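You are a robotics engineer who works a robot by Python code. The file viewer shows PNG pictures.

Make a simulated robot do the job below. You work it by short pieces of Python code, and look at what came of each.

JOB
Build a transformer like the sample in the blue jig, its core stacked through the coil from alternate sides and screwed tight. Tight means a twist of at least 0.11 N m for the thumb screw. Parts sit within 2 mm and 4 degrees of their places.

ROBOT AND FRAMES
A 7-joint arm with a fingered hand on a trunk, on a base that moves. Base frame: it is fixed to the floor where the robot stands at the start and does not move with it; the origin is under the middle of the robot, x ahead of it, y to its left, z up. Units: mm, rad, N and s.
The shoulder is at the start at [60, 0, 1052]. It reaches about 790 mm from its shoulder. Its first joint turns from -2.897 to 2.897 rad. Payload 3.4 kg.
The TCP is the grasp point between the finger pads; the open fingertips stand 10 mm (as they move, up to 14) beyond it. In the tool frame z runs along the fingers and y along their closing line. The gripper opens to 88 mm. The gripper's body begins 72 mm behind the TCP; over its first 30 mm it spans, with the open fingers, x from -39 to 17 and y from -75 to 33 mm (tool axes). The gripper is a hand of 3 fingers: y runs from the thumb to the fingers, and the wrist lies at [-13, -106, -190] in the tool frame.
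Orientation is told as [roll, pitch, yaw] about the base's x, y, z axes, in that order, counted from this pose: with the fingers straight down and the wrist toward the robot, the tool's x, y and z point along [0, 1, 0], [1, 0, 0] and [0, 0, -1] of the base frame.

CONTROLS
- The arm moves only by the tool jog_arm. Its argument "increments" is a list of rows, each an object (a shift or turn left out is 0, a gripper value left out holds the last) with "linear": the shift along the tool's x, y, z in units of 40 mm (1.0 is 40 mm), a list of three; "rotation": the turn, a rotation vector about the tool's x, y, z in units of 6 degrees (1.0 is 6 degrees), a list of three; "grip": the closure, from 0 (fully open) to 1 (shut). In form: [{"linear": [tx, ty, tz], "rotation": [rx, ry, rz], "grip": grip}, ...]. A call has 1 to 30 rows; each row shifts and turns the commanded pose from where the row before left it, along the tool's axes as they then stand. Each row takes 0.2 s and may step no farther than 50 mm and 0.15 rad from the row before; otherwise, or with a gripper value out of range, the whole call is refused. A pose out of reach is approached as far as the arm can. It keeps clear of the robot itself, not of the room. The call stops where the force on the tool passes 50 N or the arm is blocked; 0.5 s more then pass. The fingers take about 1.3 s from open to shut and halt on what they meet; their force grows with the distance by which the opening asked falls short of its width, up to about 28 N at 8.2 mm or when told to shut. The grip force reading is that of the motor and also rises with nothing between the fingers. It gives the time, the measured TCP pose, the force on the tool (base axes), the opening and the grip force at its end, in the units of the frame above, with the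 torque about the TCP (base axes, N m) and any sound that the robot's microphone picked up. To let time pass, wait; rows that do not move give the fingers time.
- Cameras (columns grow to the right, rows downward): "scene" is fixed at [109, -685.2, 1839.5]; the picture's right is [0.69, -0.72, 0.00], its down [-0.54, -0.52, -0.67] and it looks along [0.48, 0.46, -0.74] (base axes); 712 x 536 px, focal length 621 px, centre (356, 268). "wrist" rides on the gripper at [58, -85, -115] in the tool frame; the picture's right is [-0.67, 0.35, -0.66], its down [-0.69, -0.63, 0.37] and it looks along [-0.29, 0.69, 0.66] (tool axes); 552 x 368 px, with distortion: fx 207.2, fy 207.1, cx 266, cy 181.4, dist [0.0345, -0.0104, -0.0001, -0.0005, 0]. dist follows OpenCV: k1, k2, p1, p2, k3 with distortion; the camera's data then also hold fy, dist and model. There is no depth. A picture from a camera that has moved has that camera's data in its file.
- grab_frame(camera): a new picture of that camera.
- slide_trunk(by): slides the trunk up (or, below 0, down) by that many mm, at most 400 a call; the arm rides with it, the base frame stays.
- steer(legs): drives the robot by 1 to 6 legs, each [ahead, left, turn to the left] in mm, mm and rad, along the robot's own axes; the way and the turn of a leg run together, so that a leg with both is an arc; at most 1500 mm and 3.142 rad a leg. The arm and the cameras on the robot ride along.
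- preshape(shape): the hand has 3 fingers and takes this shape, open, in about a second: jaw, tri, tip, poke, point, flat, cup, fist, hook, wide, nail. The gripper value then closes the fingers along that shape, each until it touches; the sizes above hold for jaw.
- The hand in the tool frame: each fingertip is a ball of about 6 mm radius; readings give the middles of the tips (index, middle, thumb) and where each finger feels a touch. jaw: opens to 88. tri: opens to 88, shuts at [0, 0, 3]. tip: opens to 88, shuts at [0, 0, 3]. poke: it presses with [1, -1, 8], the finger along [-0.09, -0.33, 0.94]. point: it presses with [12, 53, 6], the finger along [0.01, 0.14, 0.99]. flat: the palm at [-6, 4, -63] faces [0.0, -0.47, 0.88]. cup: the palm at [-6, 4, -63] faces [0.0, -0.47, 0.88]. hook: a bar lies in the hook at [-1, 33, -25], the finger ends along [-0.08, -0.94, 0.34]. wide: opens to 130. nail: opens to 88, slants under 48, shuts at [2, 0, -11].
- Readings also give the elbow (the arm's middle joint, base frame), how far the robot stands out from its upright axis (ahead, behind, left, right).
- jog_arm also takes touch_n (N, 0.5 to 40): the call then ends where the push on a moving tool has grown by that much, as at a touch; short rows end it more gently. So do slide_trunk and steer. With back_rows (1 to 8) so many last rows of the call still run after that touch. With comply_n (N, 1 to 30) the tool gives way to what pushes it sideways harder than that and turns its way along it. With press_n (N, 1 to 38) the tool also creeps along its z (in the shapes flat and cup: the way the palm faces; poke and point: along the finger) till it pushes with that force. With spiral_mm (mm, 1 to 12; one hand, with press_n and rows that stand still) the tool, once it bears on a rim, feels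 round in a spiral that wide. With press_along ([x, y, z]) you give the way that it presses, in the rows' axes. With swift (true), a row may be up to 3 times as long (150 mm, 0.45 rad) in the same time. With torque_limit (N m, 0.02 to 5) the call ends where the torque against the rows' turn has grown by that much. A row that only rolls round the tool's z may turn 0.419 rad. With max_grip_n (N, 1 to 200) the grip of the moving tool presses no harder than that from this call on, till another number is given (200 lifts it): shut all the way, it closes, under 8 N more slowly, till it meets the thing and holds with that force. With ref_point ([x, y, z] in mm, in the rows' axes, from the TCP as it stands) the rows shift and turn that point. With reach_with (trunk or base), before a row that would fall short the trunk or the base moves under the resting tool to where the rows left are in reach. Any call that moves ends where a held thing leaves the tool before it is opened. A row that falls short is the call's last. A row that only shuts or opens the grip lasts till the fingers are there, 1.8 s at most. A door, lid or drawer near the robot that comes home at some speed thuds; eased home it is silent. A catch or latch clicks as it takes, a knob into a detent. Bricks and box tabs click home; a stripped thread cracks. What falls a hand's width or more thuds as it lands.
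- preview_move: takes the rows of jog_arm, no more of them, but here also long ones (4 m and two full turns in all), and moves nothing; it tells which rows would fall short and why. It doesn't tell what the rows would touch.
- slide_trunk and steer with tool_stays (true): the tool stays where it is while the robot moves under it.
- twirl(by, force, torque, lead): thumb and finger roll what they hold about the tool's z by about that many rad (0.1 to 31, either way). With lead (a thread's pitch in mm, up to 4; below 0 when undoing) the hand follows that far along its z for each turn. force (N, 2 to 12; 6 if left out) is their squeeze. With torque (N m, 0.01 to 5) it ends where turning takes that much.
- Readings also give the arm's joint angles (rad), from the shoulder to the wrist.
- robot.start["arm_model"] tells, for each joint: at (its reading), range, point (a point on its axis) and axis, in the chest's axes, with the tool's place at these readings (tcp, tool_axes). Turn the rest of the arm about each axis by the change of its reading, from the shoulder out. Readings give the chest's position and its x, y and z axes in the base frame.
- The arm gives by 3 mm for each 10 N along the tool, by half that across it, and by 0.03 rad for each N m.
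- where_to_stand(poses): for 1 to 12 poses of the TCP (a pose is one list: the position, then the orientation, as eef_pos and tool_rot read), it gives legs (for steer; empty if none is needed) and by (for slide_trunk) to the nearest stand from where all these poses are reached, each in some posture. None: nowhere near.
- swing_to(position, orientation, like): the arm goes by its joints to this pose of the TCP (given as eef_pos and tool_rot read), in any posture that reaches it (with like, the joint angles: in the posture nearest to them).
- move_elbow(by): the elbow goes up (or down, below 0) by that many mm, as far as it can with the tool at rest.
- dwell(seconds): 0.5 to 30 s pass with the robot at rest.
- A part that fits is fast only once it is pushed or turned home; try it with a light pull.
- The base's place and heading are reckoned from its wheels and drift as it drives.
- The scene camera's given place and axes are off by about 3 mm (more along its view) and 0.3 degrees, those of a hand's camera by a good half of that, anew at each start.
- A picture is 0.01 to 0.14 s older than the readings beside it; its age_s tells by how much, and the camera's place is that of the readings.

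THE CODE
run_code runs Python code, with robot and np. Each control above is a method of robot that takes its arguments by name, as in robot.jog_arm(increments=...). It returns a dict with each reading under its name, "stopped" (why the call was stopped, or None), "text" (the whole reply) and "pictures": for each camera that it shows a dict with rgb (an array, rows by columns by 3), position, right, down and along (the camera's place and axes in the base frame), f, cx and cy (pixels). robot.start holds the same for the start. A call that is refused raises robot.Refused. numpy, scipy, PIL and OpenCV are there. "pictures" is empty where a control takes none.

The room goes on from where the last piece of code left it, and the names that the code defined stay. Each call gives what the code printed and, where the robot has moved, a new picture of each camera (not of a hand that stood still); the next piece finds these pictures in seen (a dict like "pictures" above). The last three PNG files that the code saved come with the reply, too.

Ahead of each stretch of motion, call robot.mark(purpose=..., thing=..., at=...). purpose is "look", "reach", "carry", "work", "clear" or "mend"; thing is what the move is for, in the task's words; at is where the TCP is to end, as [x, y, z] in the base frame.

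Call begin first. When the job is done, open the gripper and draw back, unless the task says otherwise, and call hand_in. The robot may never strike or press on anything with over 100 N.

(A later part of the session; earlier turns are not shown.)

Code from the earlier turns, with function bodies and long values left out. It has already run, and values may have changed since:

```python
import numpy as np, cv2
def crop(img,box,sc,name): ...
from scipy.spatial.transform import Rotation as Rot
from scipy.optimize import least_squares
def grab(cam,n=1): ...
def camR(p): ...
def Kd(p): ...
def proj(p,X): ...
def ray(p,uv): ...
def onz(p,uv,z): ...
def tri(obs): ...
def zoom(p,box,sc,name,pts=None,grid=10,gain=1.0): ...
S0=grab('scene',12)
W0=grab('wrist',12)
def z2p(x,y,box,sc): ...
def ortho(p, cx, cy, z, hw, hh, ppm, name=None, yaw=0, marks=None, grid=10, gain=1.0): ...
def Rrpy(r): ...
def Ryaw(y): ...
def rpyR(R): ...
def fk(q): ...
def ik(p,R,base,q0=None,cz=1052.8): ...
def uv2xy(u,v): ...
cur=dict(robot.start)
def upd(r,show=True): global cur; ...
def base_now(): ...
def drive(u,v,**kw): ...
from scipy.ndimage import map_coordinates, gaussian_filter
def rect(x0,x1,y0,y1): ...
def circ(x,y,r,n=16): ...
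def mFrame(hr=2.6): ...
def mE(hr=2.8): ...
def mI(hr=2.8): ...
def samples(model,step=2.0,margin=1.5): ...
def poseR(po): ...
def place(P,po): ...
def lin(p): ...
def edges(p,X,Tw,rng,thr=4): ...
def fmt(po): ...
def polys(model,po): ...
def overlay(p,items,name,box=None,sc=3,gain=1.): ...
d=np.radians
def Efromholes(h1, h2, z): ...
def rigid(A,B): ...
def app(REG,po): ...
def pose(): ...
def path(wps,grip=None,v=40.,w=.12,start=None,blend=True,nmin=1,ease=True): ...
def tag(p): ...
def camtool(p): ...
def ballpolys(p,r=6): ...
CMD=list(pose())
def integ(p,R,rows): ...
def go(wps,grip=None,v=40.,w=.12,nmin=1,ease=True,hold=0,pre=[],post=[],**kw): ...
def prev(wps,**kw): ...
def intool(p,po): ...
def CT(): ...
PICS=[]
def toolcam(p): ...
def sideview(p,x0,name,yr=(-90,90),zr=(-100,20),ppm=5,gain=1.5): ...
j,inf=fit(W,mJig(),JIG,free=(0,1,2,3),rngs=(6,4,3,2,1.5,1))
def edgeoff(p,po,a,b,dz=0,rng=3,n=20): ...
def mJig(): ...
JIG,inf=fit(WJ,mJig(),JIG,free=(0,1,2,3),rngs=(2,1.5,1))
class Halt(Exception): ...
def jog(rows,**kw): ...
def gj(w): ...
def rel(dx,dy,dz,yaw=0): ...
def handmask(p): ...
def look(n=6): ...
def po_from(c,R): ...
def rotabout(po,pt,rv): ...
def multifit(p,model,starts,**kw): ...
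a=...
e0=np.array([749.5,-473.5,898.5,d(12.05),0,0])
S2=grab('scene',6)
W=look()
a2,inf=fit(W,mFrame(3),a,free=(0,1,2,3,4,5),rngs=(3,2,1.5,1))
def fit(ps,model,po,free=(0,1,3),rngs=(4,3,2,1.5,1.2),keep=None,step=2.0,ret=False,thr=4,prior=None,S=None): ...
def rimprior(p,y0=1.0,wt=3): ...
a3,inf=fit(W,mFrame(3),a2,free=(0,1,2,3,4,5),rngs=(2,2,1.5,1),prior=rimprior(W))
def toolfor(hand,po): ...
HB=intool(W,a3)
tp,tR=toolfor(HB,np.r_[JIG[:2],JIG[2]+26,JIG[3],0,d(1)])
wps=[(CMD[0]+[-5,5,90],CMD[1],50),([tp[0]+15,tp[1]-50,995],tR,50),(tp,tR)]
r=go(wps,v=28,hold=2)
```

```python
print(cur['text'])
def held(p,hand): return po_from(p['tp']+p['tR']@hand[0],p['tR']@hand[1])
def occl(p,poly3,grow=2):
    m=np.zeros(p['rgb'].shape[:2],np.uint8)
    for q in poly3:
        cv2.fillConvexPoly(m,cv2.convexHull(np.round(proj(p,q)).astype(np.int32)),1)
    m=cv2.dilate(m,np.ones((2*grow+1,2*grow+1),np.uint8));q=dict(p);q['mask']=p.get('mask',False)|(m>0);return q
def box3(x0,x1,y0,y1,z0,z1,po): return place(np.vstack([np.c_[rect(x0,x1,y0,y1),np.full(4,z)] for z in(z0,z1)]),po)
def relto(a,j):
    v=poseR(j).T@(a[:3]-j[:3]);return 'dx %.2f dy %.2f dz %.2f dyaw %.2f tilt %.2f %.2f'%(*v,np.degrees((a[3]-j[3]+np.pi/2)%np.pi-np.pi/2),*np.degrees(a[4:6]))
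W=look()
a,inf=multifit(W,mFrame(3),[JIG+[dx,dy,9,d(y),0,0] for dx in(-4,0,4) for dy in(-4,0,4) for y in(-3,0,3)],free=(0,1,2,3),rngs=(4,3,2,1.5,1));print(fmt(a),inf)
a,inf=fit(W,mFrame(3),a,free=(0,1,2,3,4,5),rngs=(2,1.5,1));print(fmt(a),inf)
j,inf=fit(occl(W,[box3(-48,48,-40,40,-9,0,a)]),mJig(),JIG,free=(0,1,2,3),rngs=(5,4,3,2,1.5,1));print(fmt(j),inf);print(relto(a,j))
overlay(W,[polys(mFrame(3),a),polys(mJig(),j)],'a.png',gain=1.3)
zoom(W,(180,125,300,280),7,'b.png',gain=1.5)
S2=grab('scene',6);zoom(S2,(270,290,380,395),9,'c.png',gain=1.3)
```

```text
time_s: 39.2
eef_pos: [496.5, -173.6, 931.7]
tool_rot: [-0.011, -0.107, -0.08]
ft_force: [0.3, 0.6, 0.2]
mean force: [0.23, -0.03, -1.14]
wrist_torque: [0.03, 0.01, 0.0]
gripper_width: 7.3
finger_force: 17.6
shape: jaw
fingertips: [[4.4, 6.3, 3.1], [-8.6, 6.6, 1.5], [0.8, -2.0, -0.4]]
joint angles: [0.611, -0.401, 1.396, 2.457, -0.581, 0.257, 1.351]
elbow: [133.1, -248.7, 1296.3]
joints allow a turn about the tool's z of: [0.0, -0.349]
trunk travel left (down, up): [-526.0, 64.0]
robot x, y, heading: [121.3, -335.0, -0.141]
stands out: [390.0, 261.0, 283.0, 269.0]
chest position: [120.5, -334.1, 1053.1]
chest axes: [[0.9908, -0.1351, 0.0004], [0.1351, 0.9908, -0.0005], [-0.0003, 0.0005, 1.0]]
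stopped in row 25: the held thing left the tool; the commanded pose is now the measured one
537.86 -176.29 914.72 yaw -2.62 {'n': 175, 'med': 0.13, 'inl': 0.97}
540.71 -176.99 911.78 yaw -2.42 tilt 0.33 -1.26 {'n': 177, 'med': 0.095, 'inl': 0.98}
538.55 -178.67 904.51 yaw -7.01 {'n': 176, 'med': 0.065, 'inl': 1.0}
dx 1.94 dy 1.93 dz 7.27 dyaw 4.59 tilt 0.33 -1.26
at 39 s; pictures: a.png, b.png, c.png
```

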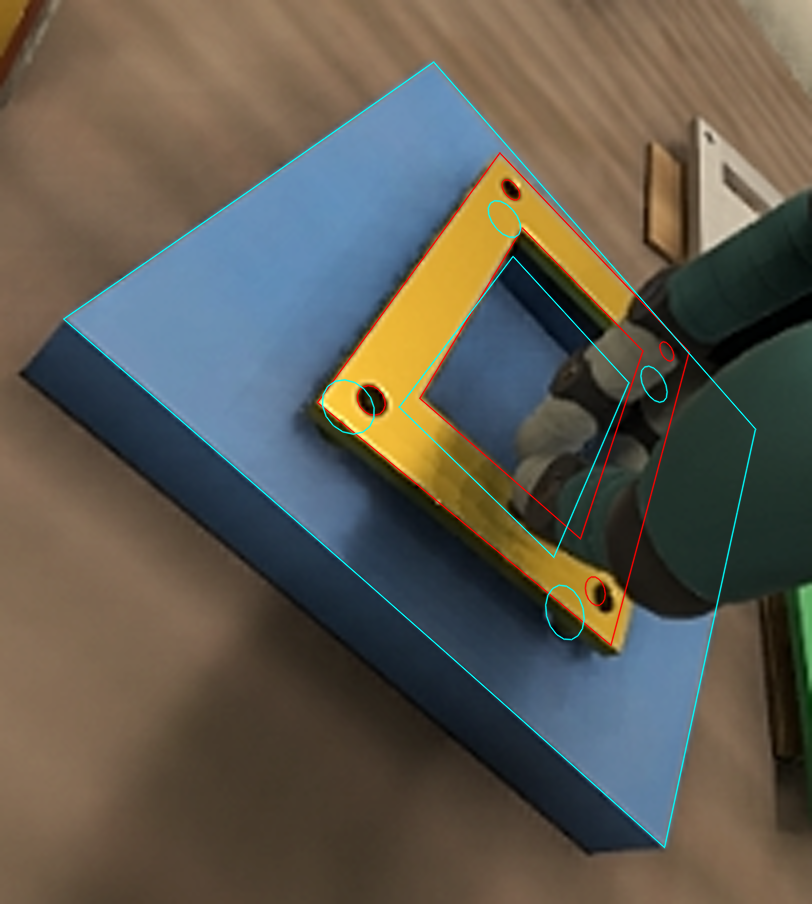

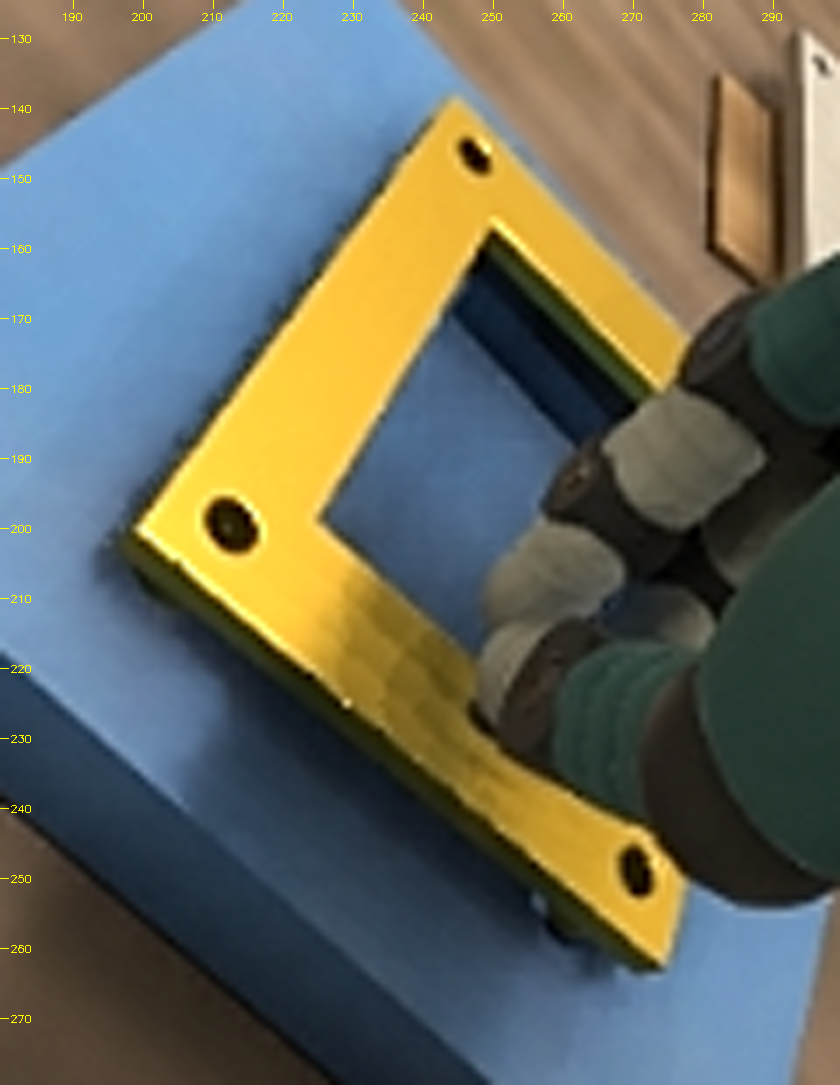

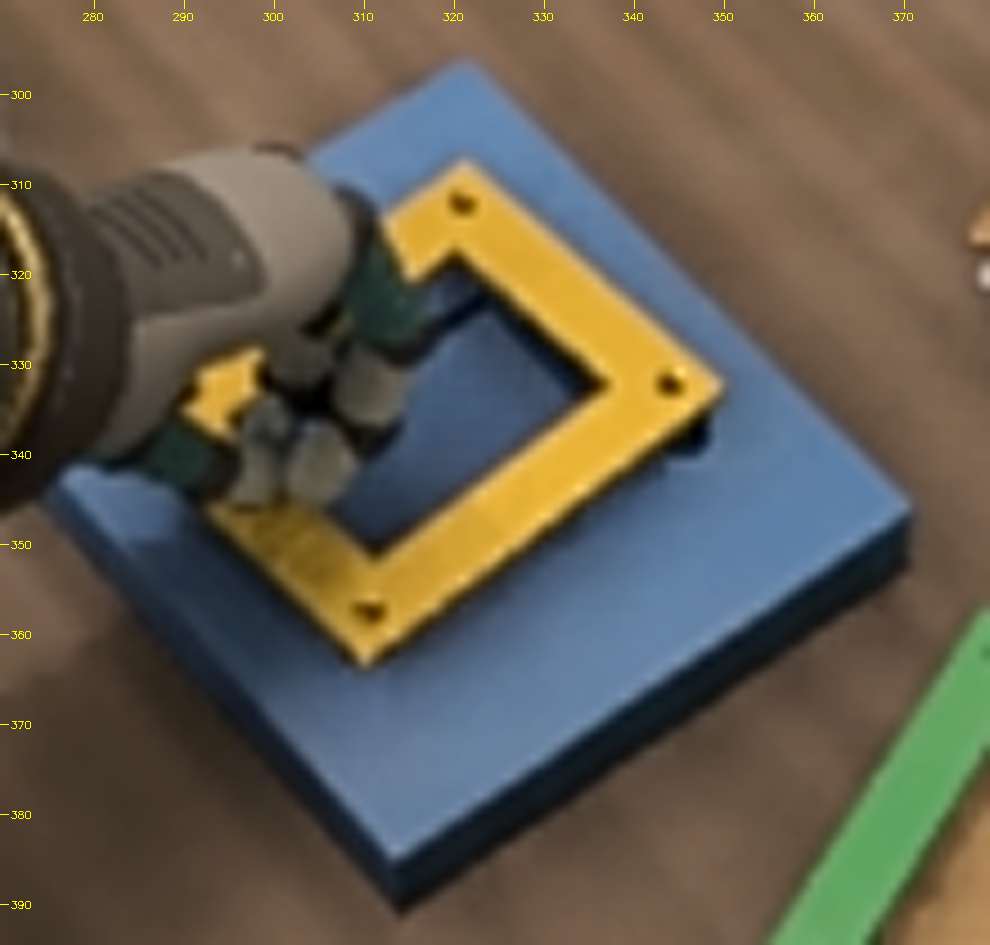

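```python
def gw(w): return float(np.clip((128.7-w)/118.,0,1))
robot.mark(purpose='mend',thing='brass frame',at=[540,-178,912])
a,inf=fit(W,mFrame(3),np.r_[a[:2],j[2]+9,a[3],0,0],free=(0,1,3),rngs=(2,1.5,1));print(fmt(a),inf,relto(a,j))
upd(robot.preshape(shape='wide'))
Rb=Ryaw(a[3]);g=place([[0,1]],a)[0]
r=go([(g+[0,0,16],Rb,8),(g+[0,0,5],Rb)],grip=gw(106),v=20);print(r['fingertips'])
W=look()
j,inf=fit(occl(W,[box3(-48,48,-40,40,-9,0,a)]),mJig(),j,free=(0,1,2,3),rngs=(5,4,3,2,1.5,1));print(fmt(j),inf)
a,inf=fit(W,mFrame(3),np.r_[a[:2],j[2]+9,a[3]],free=(0,1,2,3),rngs=(5,4,3,2,1.5,1));print(fmt(a),inf,relto(a,j),intool(W,a)[0])
overlay(W,[polys(mFrame(3),a),polys(mJig(),j)],'a.png',gain=1.3)
```

```text
538.91 -176.57 913.51 yaw -2.64 {'n': 176, 'med': 0.21, 'inl': 0.94} dx 0.10 dy 2.13 dz 9.00 dyaw 4.37 tilt 0.00 0.00
t 40.1 stop None p [496.5, -173.6, 931.8] rot [-0.011, -0.107, -0.08] F [-0.2, 0.1, -0.3] T [0.0, 0.04, -0.02] w 127.2 ff 0.0
t 41.6 stop None p [536.5, -175.3, 918.8] rot [0.003, 0.003, -0.045] F [-0.2, 0.0, -0.3] T [0.01, -0.01, 0.02] w 104.5 ff 0.1
   meas-cmd [-2.46  0.27  0.29] [0.18 0.16 0.06] rows 5 q [1.297, -0.241, 1.943, 2.283, -0.534, 0.267, 1.11]
[[4.8, 58.7, -3.3], [-8.6, 58.5, -2.1], [-0.1, -57.9, -3.0]]
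539.47 -179.12 903.95 yaw -6.94 {'n': 190, 'med': 0.068, 'inl': 1.0}
538.47 -176.75 914.43 yaw -2.59 {'n': 197, 'med': 0.093, 'inl': 0.81} dx -1.27 dy 2.23 dz 10.49 dyaw 4.36 tilt 0.00 0.00 [-1.20824941 -0.41725141  4.07760504]
at 42 s; pictures: scene, wrist, a.png
```

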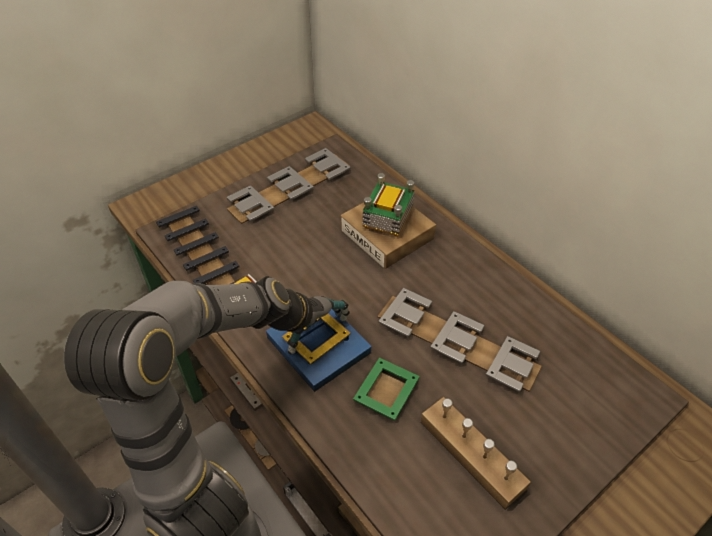

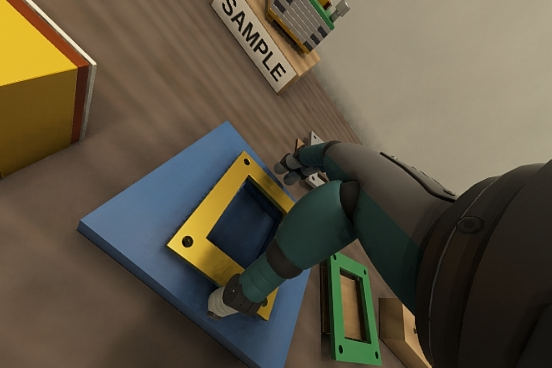

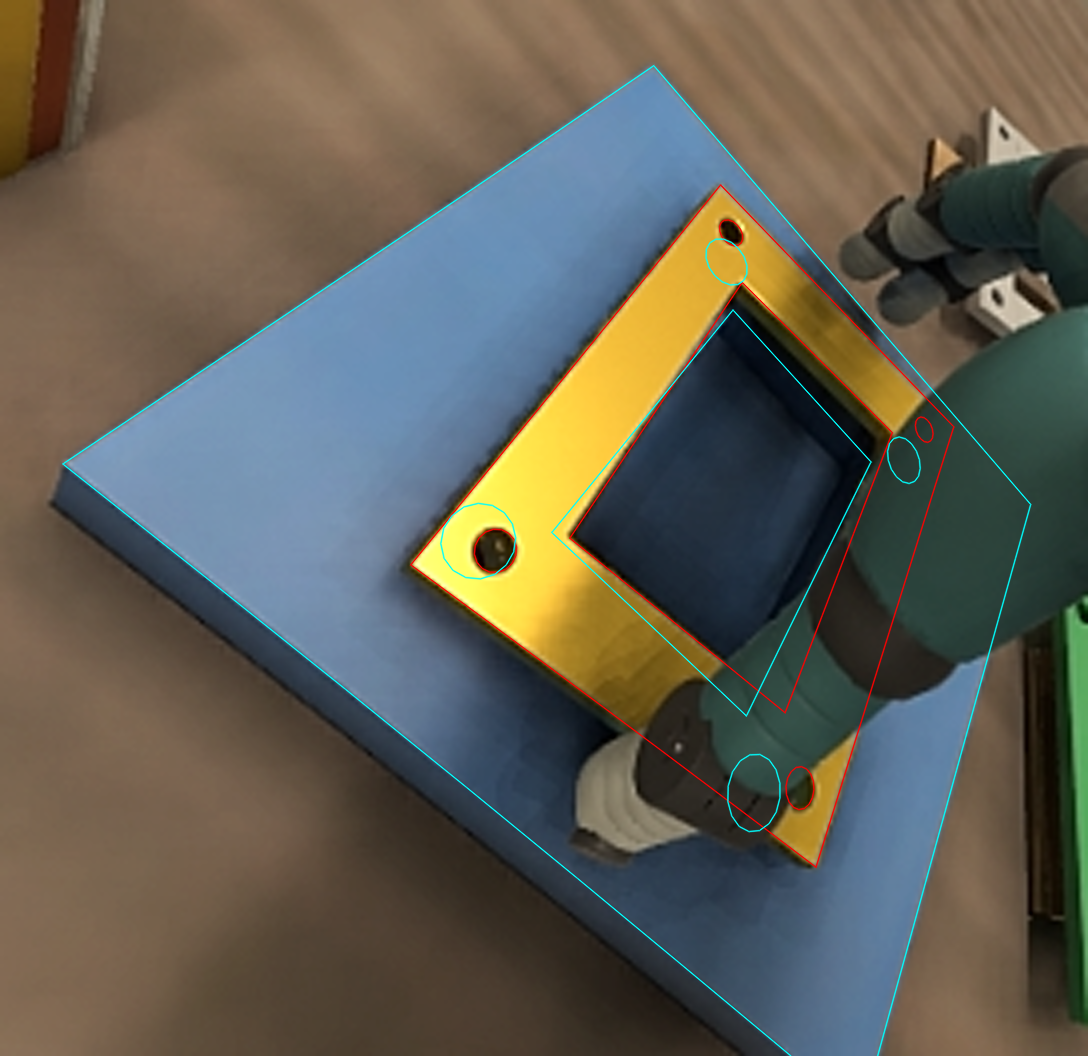

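```python
c,Rr=intool(W,a)
r=go([rel(c[0]+1,c[1]+.3,c[2]+1.8)],v=6,post=[{'grip':gw(86)},{},{},{}]);print(r['fingertips'],r.get('touch'),r.get('mean force'))
def both(W,a,j,free=(0,1,2,3),model=None):
    j,inf=fit(occl(W,[box3(-48,48,-40,40,-10,0,a)]),mJig(),j,free=(0,1,2,3),rngs=(4,3,2,1.5,1));print('jig',fmt(j),inf)
    a,inf=fit(W,model or mFrame(3),a,free=free,rngs=(4,3,2,1.5,1));print('part',fmt(a),inf,'|',relto(a,j),'| tool',intool(W,a)[0].round(2))
    overlay(W,[polys(model or mFrame(3),a),polys(mJig(),j)],'a.png',gain=1.2)
    return a,j
W=look();a,j=both(W,a,j,free=(0,1,2,3,4,5))
```

```text
t 43.6 stop None p [537.5, -176.8, 914.3] rot [0.003, 0.008, -0.047] F [-2.9, -0.4, 3.3] T [-0.01, 0.29, 0.02] w 88.2 ff 19.0
   meas-cmd [-1.33 -1.03  1.66] [ 0.19  0.45 -0.05] rows 5 q [1.337, -0.251, 1.979, 2.283, -0.511, 0.257, 1.091]
[[5.4, 53.0, -0.2], [-9.4, 53.1, 1.3], [0.8, -49.3, 0.5]] [[5.5, 50.2, -1.8], [-9.0, 50.5, 1.5], [0.4, -45.9, -1.0]] [-1.66, 0.16, 2.47]
jig 540.04 -178.47 902.50 yaw -7.06 {'n': 186, 'med': 0.068, 'inl': 1.0}
part 540.88 -176.14 913.62 yaw -2.73 tilt 0.43 -0.36 {'n': 189, 'med': 0.087, 'inl': 0.8} | dx 0.54 dy 2.41 dz 11.12 dyaw 4.34 tilt 0.43 -0.36 | tool [-0.26  2.05 -1.  ]
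at 44 s; pictures: scene, wrist, a.png
```

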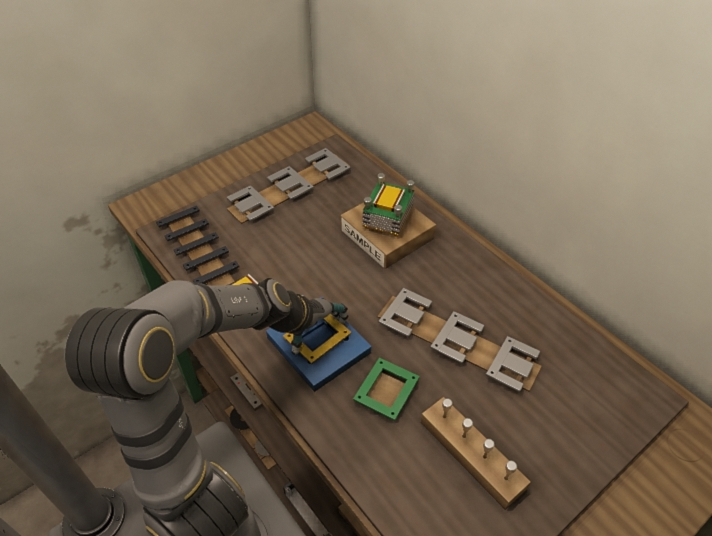

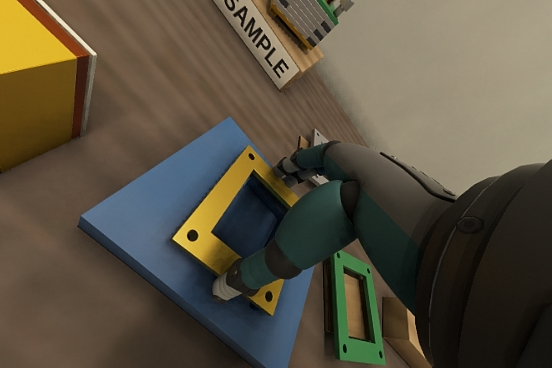

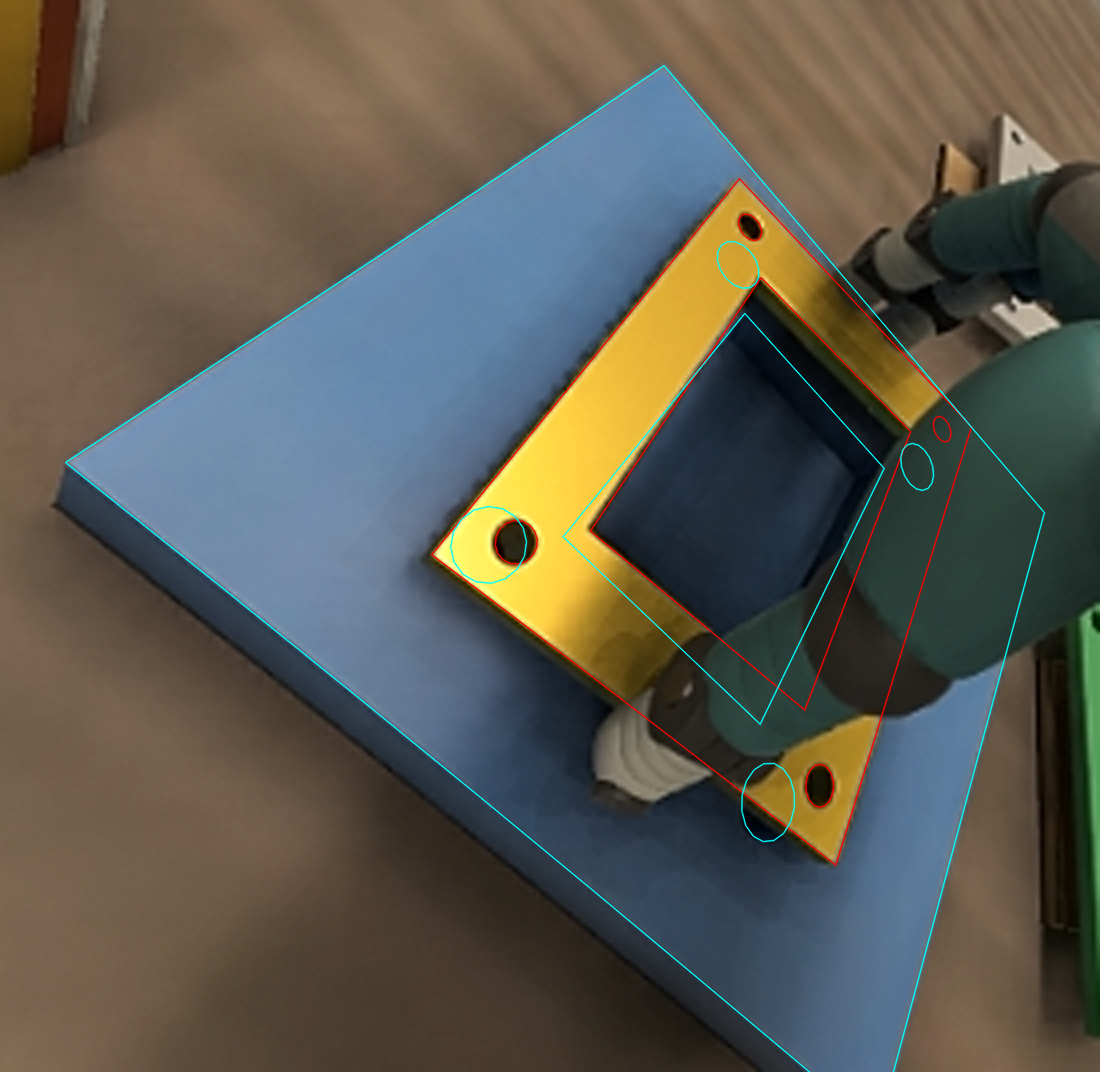

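```python
GAM=1.0
def prep(p,gam):
    from scipy.ndimage import spline_filter
    img=(p['rgb']/255.)**gam*255;p['_lin']=img;p['_sp']=[spline_filter(gaussian_filter(img[...,c],.4)) for c in range(3)]
def fit(ps,model,po,free=(0,1,3),rngs=(4,3,2,1.5,1.2),keep=None,step=2.0,ret=False,thr=4,prior=None,S=None,dil=None):
    """dil: None = no dilation, 'fit' = free dilation of the material (px), number = fixed"""
    if isinstance(ps,dict): ps=[ps]
    P,Tn,ID=samples(model,step) if S is None else S;po=np.array(list(po)+[0,0][:6-len(po)],float);free=list(free)
    if keep is not None:
        m=keep(P,ID);P,Tn,ID=P[m],Tn[m],ID[m]
    def area(q): return np.sum(q[:,0]*np.roll(q[:,1],-1)-q[:,1]*np.roll(q[:,0],-1))
    sg=np.array([np.sign(area(model[k]))*(1 if k==0 else -1) for k in ID[:,0]]) if S is None else np.zeros(len(P))
    dl=0. if dil in(None,'fit') else dil
    for rng in rngs:
        X=place(P,po);Tw=Tn@poseR(po).T;obs=[edges(p,X,Tw,rng,thr) for p in ps];fs=max(.2,rng*.2);fd=dil=='fit' and rng<=2
        def f0(x):
            q=po.copy();q[free]=x[:len(free)];X=place(P,q);dd=x[-1] if fd else dl
            return np.concatenate([(((proj(p,X)-e)*n).sum(1)+sg*dd)[ok] for p,(e,n,ok,w) in zip(ps,obs)]),q
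        def f(x):
            r_,q=f0(x);r_=np.sign(r_)*fs*np.sqrt(np.log1p((r_/fs)**2))
            return r_ if prior is None else np.r_[r_,prior(q)]
        r=least_squares(f,np.r_[po[free],[dl]*fd],x_scale=[1 if k<3 else .02 for k in free]+[1]*fd);po[free]=r.x[:len(free)]
        if fd: dl=r.x[-1]
    res=f0(r.x)[0]
    info=dict(n=len(res),med=round(float(np.median(abs(res))),3),inl=round(float(np.mean(abs(res)<.5)),2),dil=round(float(dl),2))
    if ret: info.update(obs=obs,P=P,ID=ID,Tn=Tn,res=res,ok=obs[0][2],sg=sg)
    return po,info
for p,a_ in ((PICS[-2],np.array([538.47,-176.75,914.43,d(-2.6)])),(W,a)):
  for gam in(1,2.2):
    prep(p,gam)
    for dil in (None,'fit'):
        j_,inf=fit(occl(p,[box3(-48,48,-40,40,-10,0,a_)]),mJig(),j,free=(0,1,2,3),rngs=(3,2,1.5,1),dil=dil,thr=2)
        a2,inf2=fit(p,mFrame(3),np.r_[a_[:4],0,0],free=(0,1,2,3),rngs=(2,1.5,1),dil=dil,ret=True,thr=2)
        print(gam,dil,inf,{k:inf2[k] for k in('n','med','inl','dil')},relto(a2,j_))
    ID=inf2['ID'][inf2['ok']];rs=inf2['res']*inf2['sg'][inf2['ok']]
    print({tuple(int(x) for x in k):(round(float(-np.median(rs[(ID==k).all(1)])),2),int((ID==k).all(1).sum())) for k in np.unique(ID,axis=0)})
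overlay(W,[ballpolys(W)],'a.png',box=(190,135,330,320),sc=6,gain=1.5)
```

```text
1 None {'n': 190, 'med': 0.068, 'inl': 1.0, 'dil': 0.0} {'n': 197, 'med': 0.093, 'inl': 0.81, 'dil': 0.0} dx -1.27 dy 2.23 dz 10.49 dyaw 4.36 tilt 0.00 0.00
1 fit {'n': 190, 'med': 0.069, 'inl': 1.0, 'dil': 0.02} {'n': 197, 'med': 0.102, 'inl': 0.82, 'dil': -0.05} dx -1.33 dy 2.29 dz 10.61 dyaw 4.37 tilt 0.00 0.00
{(0, 0): (0.13, 4), (0, 1): (0.04, 27), (0, 2): (-0.04, 48), (0, 3): (0.01, 22), (1, 1): (0.21, 18), (1, 2): (-0.72, 32), (1, 3): (0.11, 14), (3, 0): (-0.32, 16), (5, 0): (0.12, 16)}
2.2 None {'n': 189, 'med': 0.074, 'inl': 1.0, 'dil': 0.0} {'n': 196, 'med': 0.113, 'inl': 0.79, 'dil': 0.0} dx -1.20 dy 2.14 dz 10.44 dyaw 4.36 tilt 0.00 0.00
2.2 fit {'n': 188, 'med': 0.075, 'inl': 1.0, 'dil': -0.02} {'n': 197, 'med': 0.124, 'inl': 0.84, 'dil': -0.5} dx -1.66 dy 2.62 dz 11.34 dyaw 4.49 tilt 0.00 0.00
{(0, 0): (0.06, 5), (0, 1): (0.06, 27), (0, 2): (-0.05, 48), (0, 3): (0.09, 22), (1, 1): (0.79, 18), (1, 2): (-0.29, 32), (1, 3): (0.35, 13), (3, 0): (0.01, 16), (5, 0): (0.4, 16)}
1 None {'n': 183, 'med': 0.064, 'inl': 1.0, 'dil': 0.0} {'n': 189, 'med': 0.156, 'inl': 0.74, 'dil': 0.0} dx 0.31 dy 2.42 dz 11.55 dyaw 4.21 tilt 0.00 0.00
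1 fit {'n': 180, 'med': 0.054, 'inl': 1.0, 'dil': 0.31} {'n': 191, 'med': 0.137, 'inl': 0.83, 'dil': -0.32} dx 0.11 dy 2.68 dz 11.58 dyaw 4.26 tilt 0.00 0.00
{(0, 0): (0.03, 7), (0, 1): (0.92, 12), (0, 2): (-0.05, 48), (0, 3): (0.07, 22), (1, 1): (0.06, 18), (1, 2): (-0.24, 32), (1, 3): (0.6, 13), (2, 0): (0.35, 7), (3, 0): (-0.01, 16), (5, 0): (0.42, 16)}
2.2 None {'n': 181, 'med': 0.062, 'inl': 1.0, 'dil': 0.0} {'n': 185, 'med': 0.133, 'inl': 0.75, 'dil': 0.0} dx 0.33 dy 2.34 dz 11.69 dyaw 4.24 tilt 0.00 0.00
2.2 fit {'n': 180, 'med': 0.059, 'inl': 0.99, 'dil': 0.18} {'n': 190, 'med': 0.129, 'inl': 0.84, 'dil': -0.5} dx 0.18 dy 2.67 dz 11.44 dyaw 4.31 tilt 0.00 0.00
{(0, 0): (0.02, 7), (0, 1): (1.13, 12), (0, 2): (-0.03, 48), (0, 3): (0.1, 22), (1, 1): (0.06, 18), (1, 2): (-0.2, 32), (1, 3): (0.61, 13), (2, 0): (0.27, 6), (3, 0): (-0.02, 16), (5, 0): (0.45, 16)}
at 44 s; pictures: a.png
```

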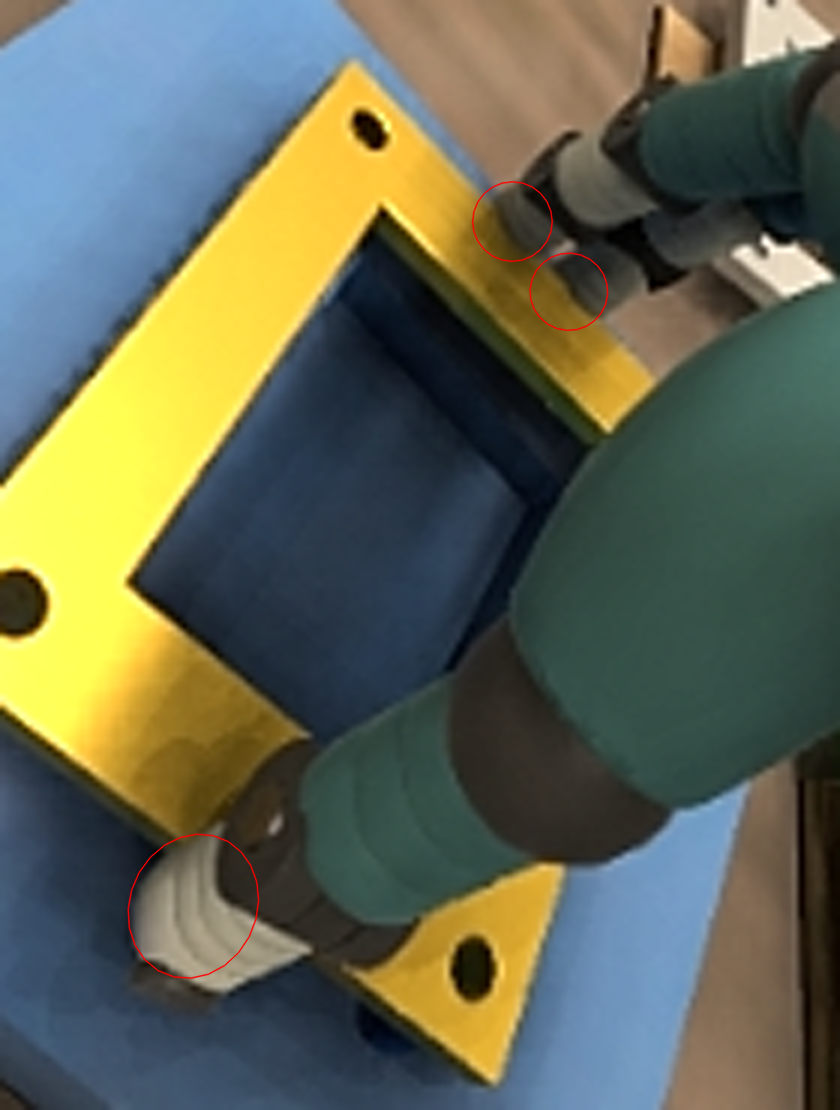

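```python
def mFrame(hr=2.9): return [rect(-48,48,-40,40),rect(-32,32,-24.5,24.5)]+[circ(a,b,hr) for a in(-40,40) for b in(-32,32)]
prep(W,1);a,j=both(W,a,j,free=(0,1,2,3,4,5))
def align(a,tgt,dz=None):
    """commanded tool pose that moves the held part from a to tgt in x,y,yaw (and z by dz)"""
    dy=(tgt[3]-a[3]+np.pi/2)%np.pi-np.pi/2;Q=Rot.from_euler('z',dy).as_matrix()
    p=np.r_[tgt[:2],a[2]+(tgt[2]-a[2] if dz is None else dz)]+Q@(CMD[0]-a[:3]);return p,Q@CMD[1]
r=go([align(a,j,2.5)],v=1.5,w=.03,hold=3);print(r['fingertips'],r.get('touch'),r.get('mean force'))
W=look();a,j=both(W,np.r_[j[:2],a[2]+2,j[3],0,0],j,free=(0,1,2,3,4,5))
```

```text
jig 540.05 -178.47 902.49 yaw -7.06 {'n': 183, 'med': 0.064, 'inl': 1.0, 'dil': 0.0}
part 540.90 -176.14 913.58 yaw -2.74 tilt 0.36 -0.40 {'n': 188, 'med': 0.085, 'inl': 0.97, 'dil': 0.0} | dx 0.56 dy 2.41 dz 11.09 dyaw 4.32 tilt 0.36 -0.40 | tool [-0.27  2.08 -0.97]
t 46.3 stop stopped in row 8: the held thing left the tool; the commanded pose is now the measured one p [537.7, -176.6, 918.4] rot [0.001, -0.003, -0.123] F [0.8, -1.2, 2.3] T [-0.04, -0.05, 0.02] w 84.3 ff 0.0
   meas-cmd [0. 0. 0.] [0. 0. 0.] rows 8 q [1.276, -0.291, 1.929, 2.269, -0.492, 0.298, 1.164]
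Traceback (most recent call last):
  File "code30", line 8, in <module>
    r=go([align(a,j,2.5)],v=1.5,w=.03,hold=3);print(r['fingertips'],r.get('touch'),r.get('mean force'))
  File "code14", line 24, in go
    return jog(pre+path(wps,grip,v,w,start=st,nmin=nmin,ease=ease)+post+[{}]*hold,**kw)
  File "code19", line 8, in jog
    if r['stopped'] and not(('touch_n' in kw or 'torque_limit' in kw) and 'left the tool' not in r['stopped']): raise Halt(r['stopped'])
                                                                                                                ^^^^^^^^^^^^^^^^^^^^^^^^
Halt: stopped in row 8: the held thing left the tool; the commanded pose is now the measured one
at 46 s; pictures: scene, wrist, a.png
```

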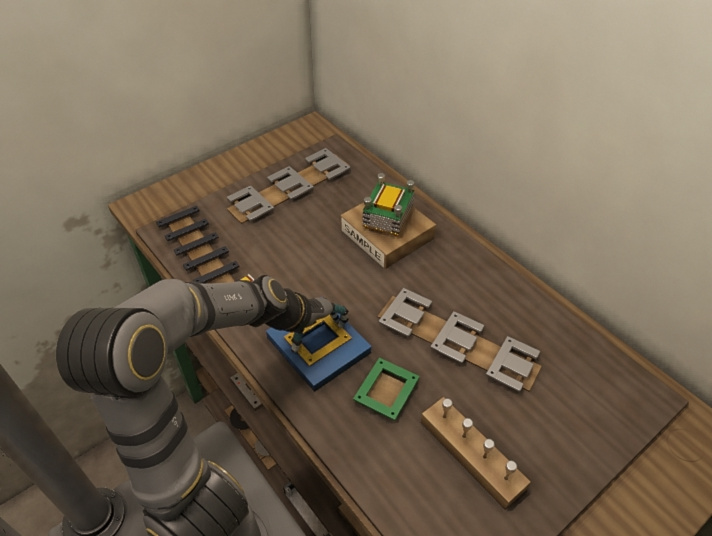

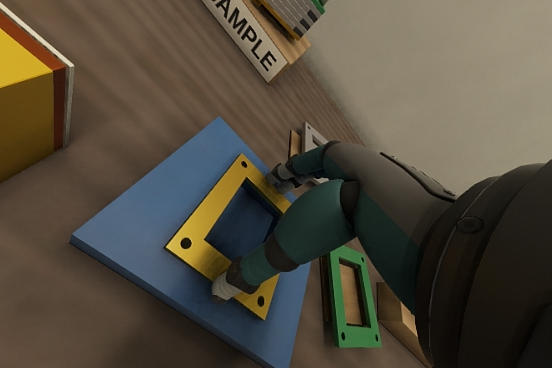

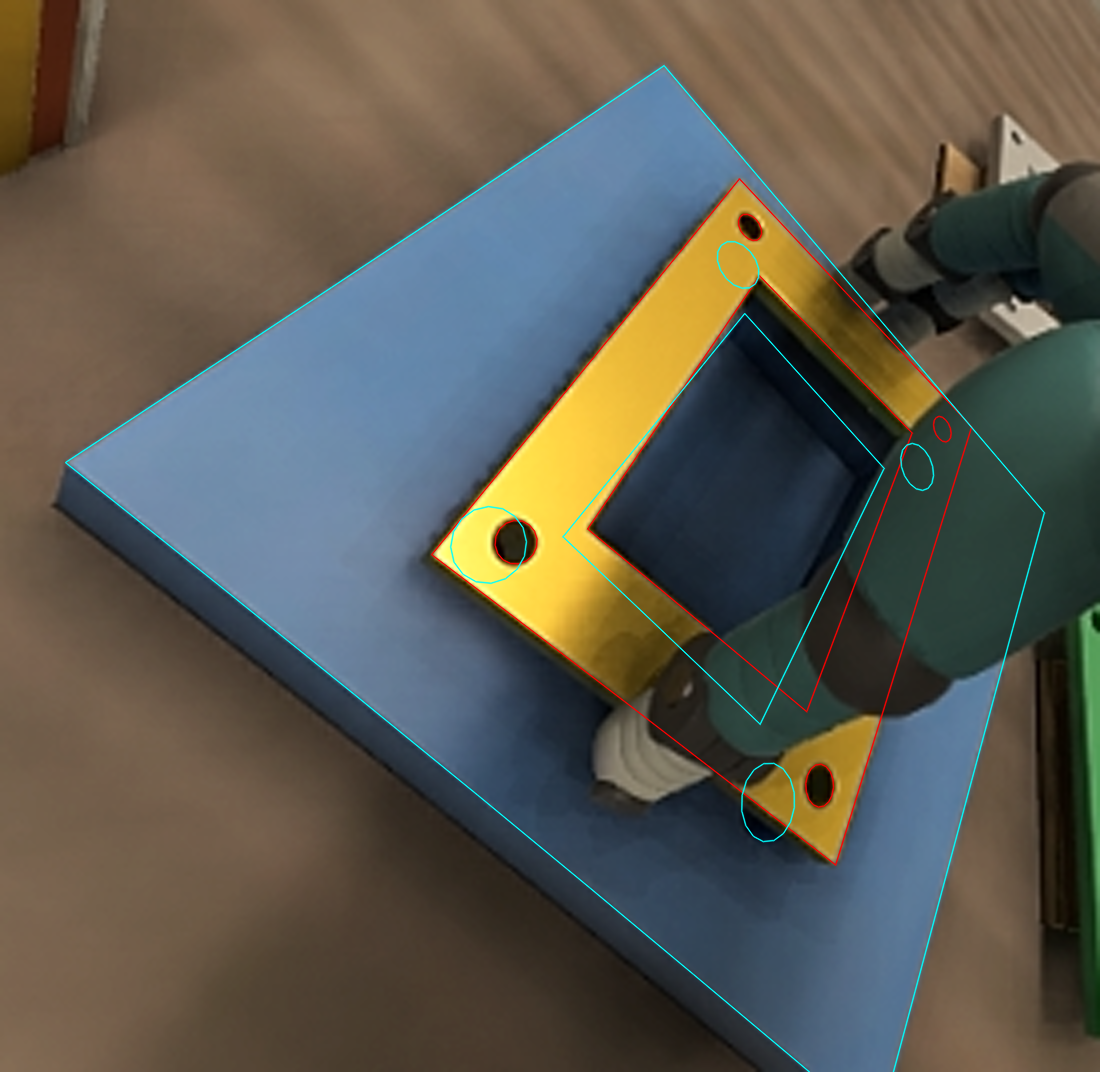

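```python
print(cur['text'])
W=look()
a,inf=multifit(W,mFrame(),[j+[dx,dy,dz,d(y),0,0] for dx in(-2,1) for dy in(0,2) for y in(0,3) for dz in(4,10)],free=(0,1,2,3,4,5),rngs=(3,2,1.5,1))
a,j=both(W,a,j,free=(0,1,2,3,4,5))
overlay(W,[ballpolys(W)],'b.png',box=(160,135,330,330),sc=6,gain=1.6)
S2=grab('scene',6);zoom(S2,(270,290,380,395),9,'c.png',gain=1.3)
```

```text
time_s: 46.3
eef_pos: [537.7, -176.6, 918.4]
tool_rot: [0.001, -0.003, -0.123]
ft_force: [0.8, -1.2, 2.3]
mean force: [6.87, -0.75, 6.27]
wrist_torque: [-0.04, -0.05, 0.02]
gripper_width: 84.3
finger_force: 0.0
shape: wide
fingertips: [[5.7, 46.5, 3.1], [-9.7, 47.7, 3.7], [0.8, -49.3, 0.5]]
touch: [[5.1, 46.8, 7.9], [-9.8, 47.3, 8.4], -]
joint angles: [1.276, -0.291, 1.929, 2.269, -0.492, 0.298, 1.164]
elbow: [199.8, -252.9, 1295.0]
joints allow a turn about the tool's z of: [2.967, -0.349]
trunk travel left (down, up): [-525.0, 65.0]
robot x, y, heading: [121.2, -335.0, -0.141]
stands out: [457.0, 261.0, 289.0, 269.0]
chest position: [120.5, -334.1, 1053.1]
chest axes: [[0.9908, -0.1351, 0.0003], [0.1351, 0.9908, -0.0004], [-0.0002, 0.0005, 1.0]]
stopped in row 8: the held thing left the tool; the commanded pose is now the measured one
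jig 537.64 -178.16 905.71 yaw -7.03 {'n': 190, 'med': 0.078, 'inl': 1.0, 'dil': 0.0}
part 537.31 -178.25 910.25 yaw -6.95 tilt 0.32 0.08 {'n': 192, 'med': 0.089, 'inl': 0.97, 'dil': 0.0} | dx -0.32 dy -0.13 dz 4.54 dyaw 0.08 tilt 0.32 0.08 | tool [-1.69 -0.21  8.15]
at 46 s; pictures: a.png, b.png, c.png
```

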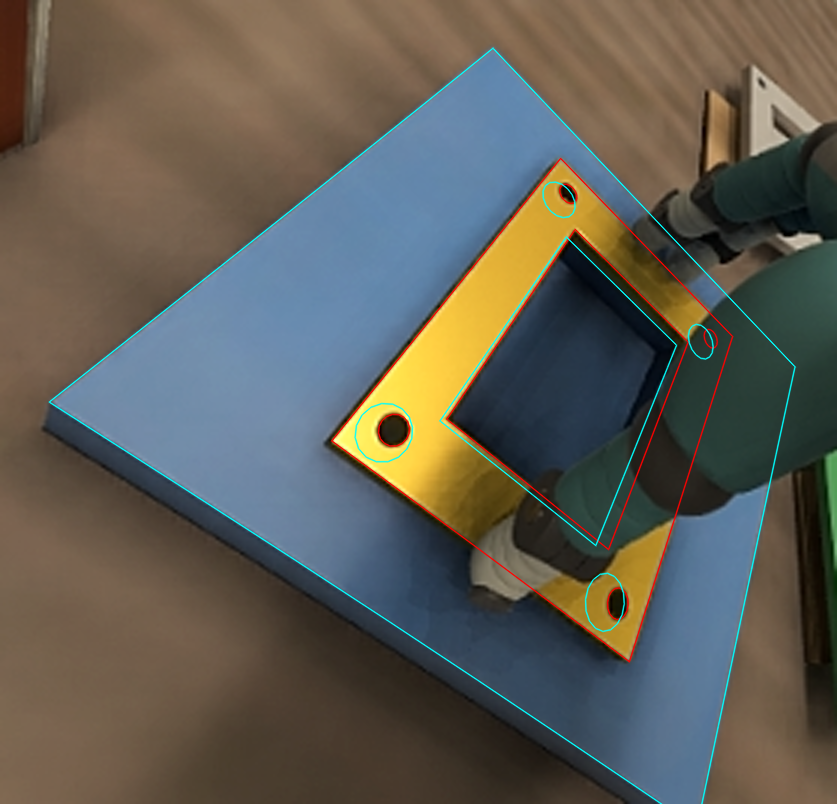

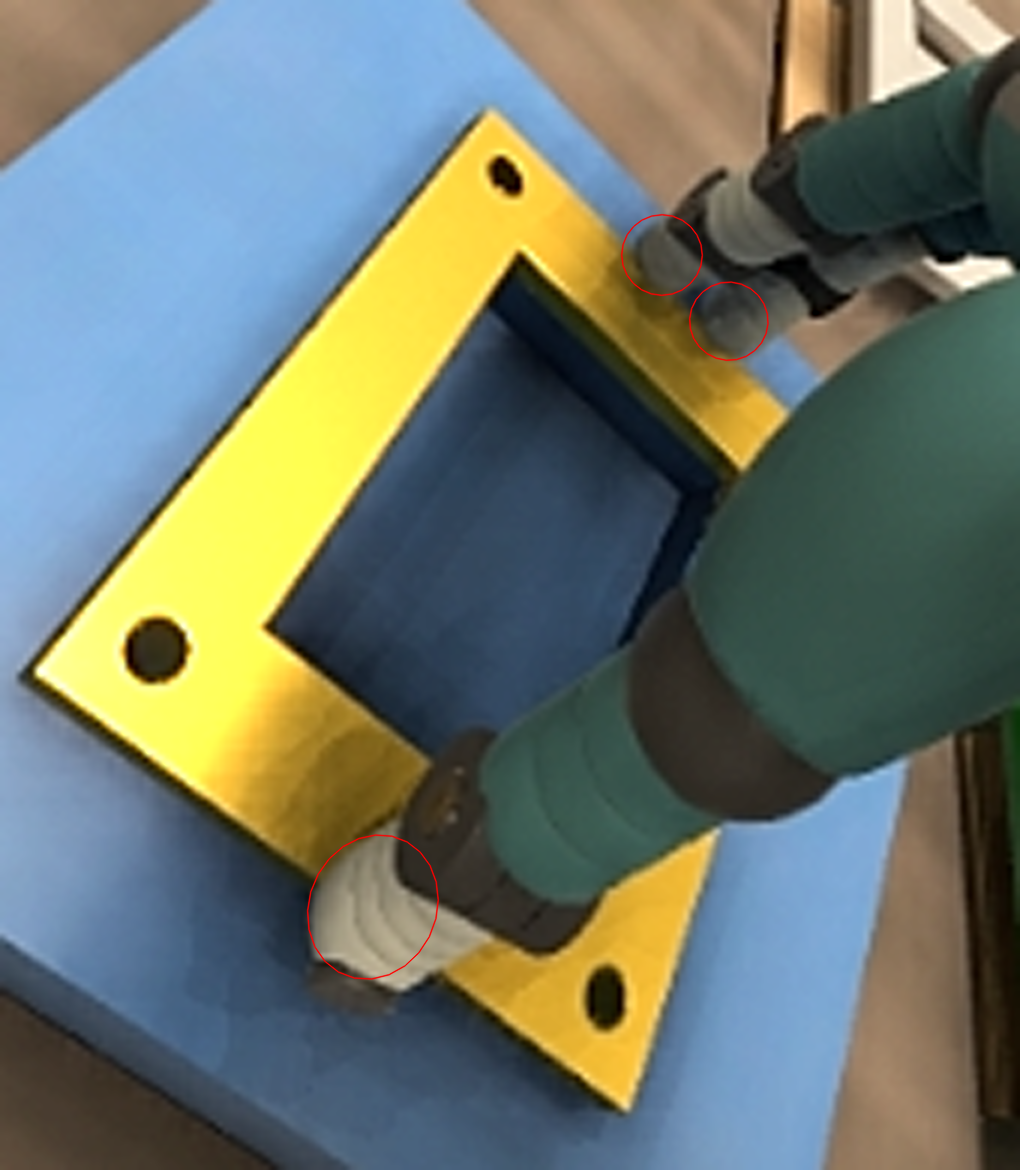

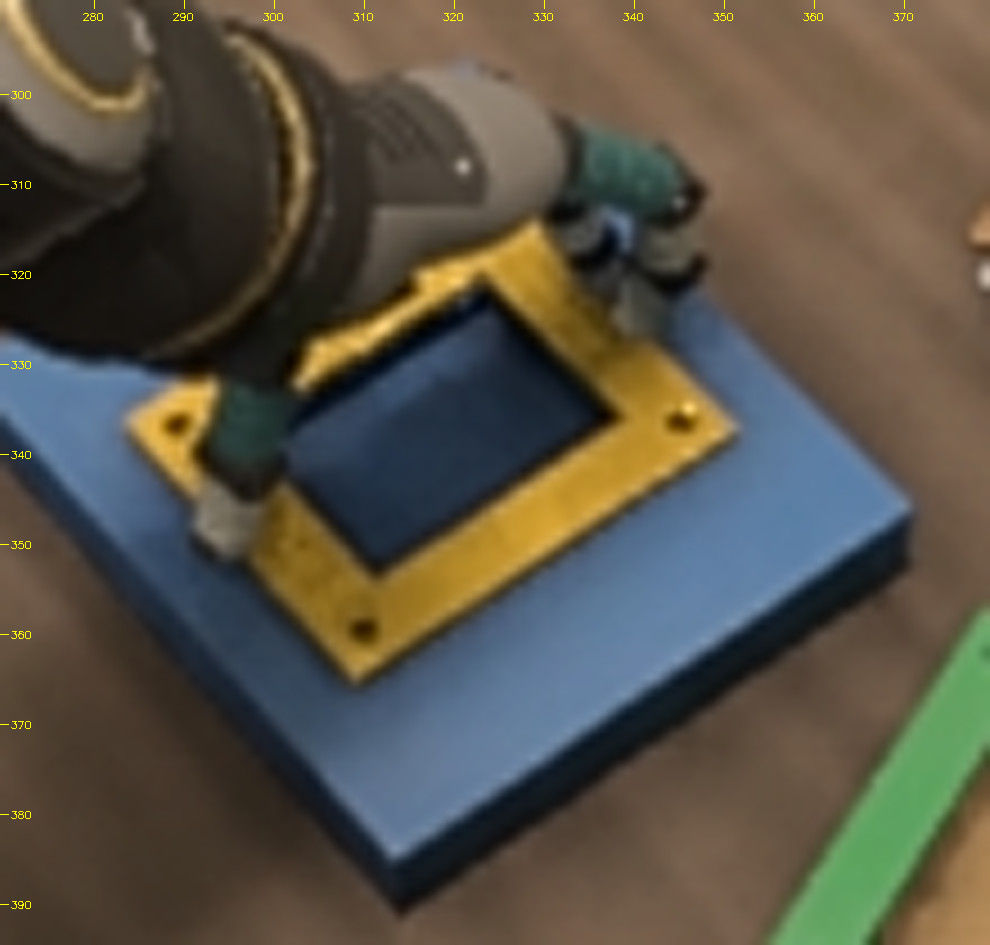

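```python
JREF=j.copy()
for i,p in enumerate(PICS): print(i,p['tp'].round(1),np.degrees(rpyR(p['tR'])).round(1))
WC=[p for p in PICS if abs(p['tp'][0]-496.5)<1][0]
zoom(WC,(0,0,170,170),6,'a.png',gain=1.2)
zoom(W0,(130,38,195,105),14,'b.png',gain=1.2,grid=5)
zoom(S0,(220,268,278,330),15,'c.png',gain=1.2,grid=5)
```

```text
0 [ 537.8 -178.8  935. ] [ 0.2  0.  -6.9]
1 [ 692.5 -642.1  918. ] [ 0.3 -0.1  9.6]
2 [ 693.5 -640.5  891.8] [ 0.2 -0.1  9.6]
3 [ 693.5 -640.5  891.8] [ 0.2 -0.1  9.6]
4 [ 693.5 -640.5  903.8] [0.3 0.  9.6]
5 [ 693.5 -640.5  903.8] [0.3 0.  9.6]
6 [ 496.5 -173.6  931.7] [-0.6 -6.2 -4.6]
7 [ 539.  -175.6  918.5] [ 0.1  0.2 -2.6]
8 [ 538.8 -175.8  912.6] [ 0.1  0.5 -2.7]
9 [ 537.7 -176.6  918.4] [ 0.  -0.1 -7. ]
at 46 s; pictures: a.png, b.png, c.png
```

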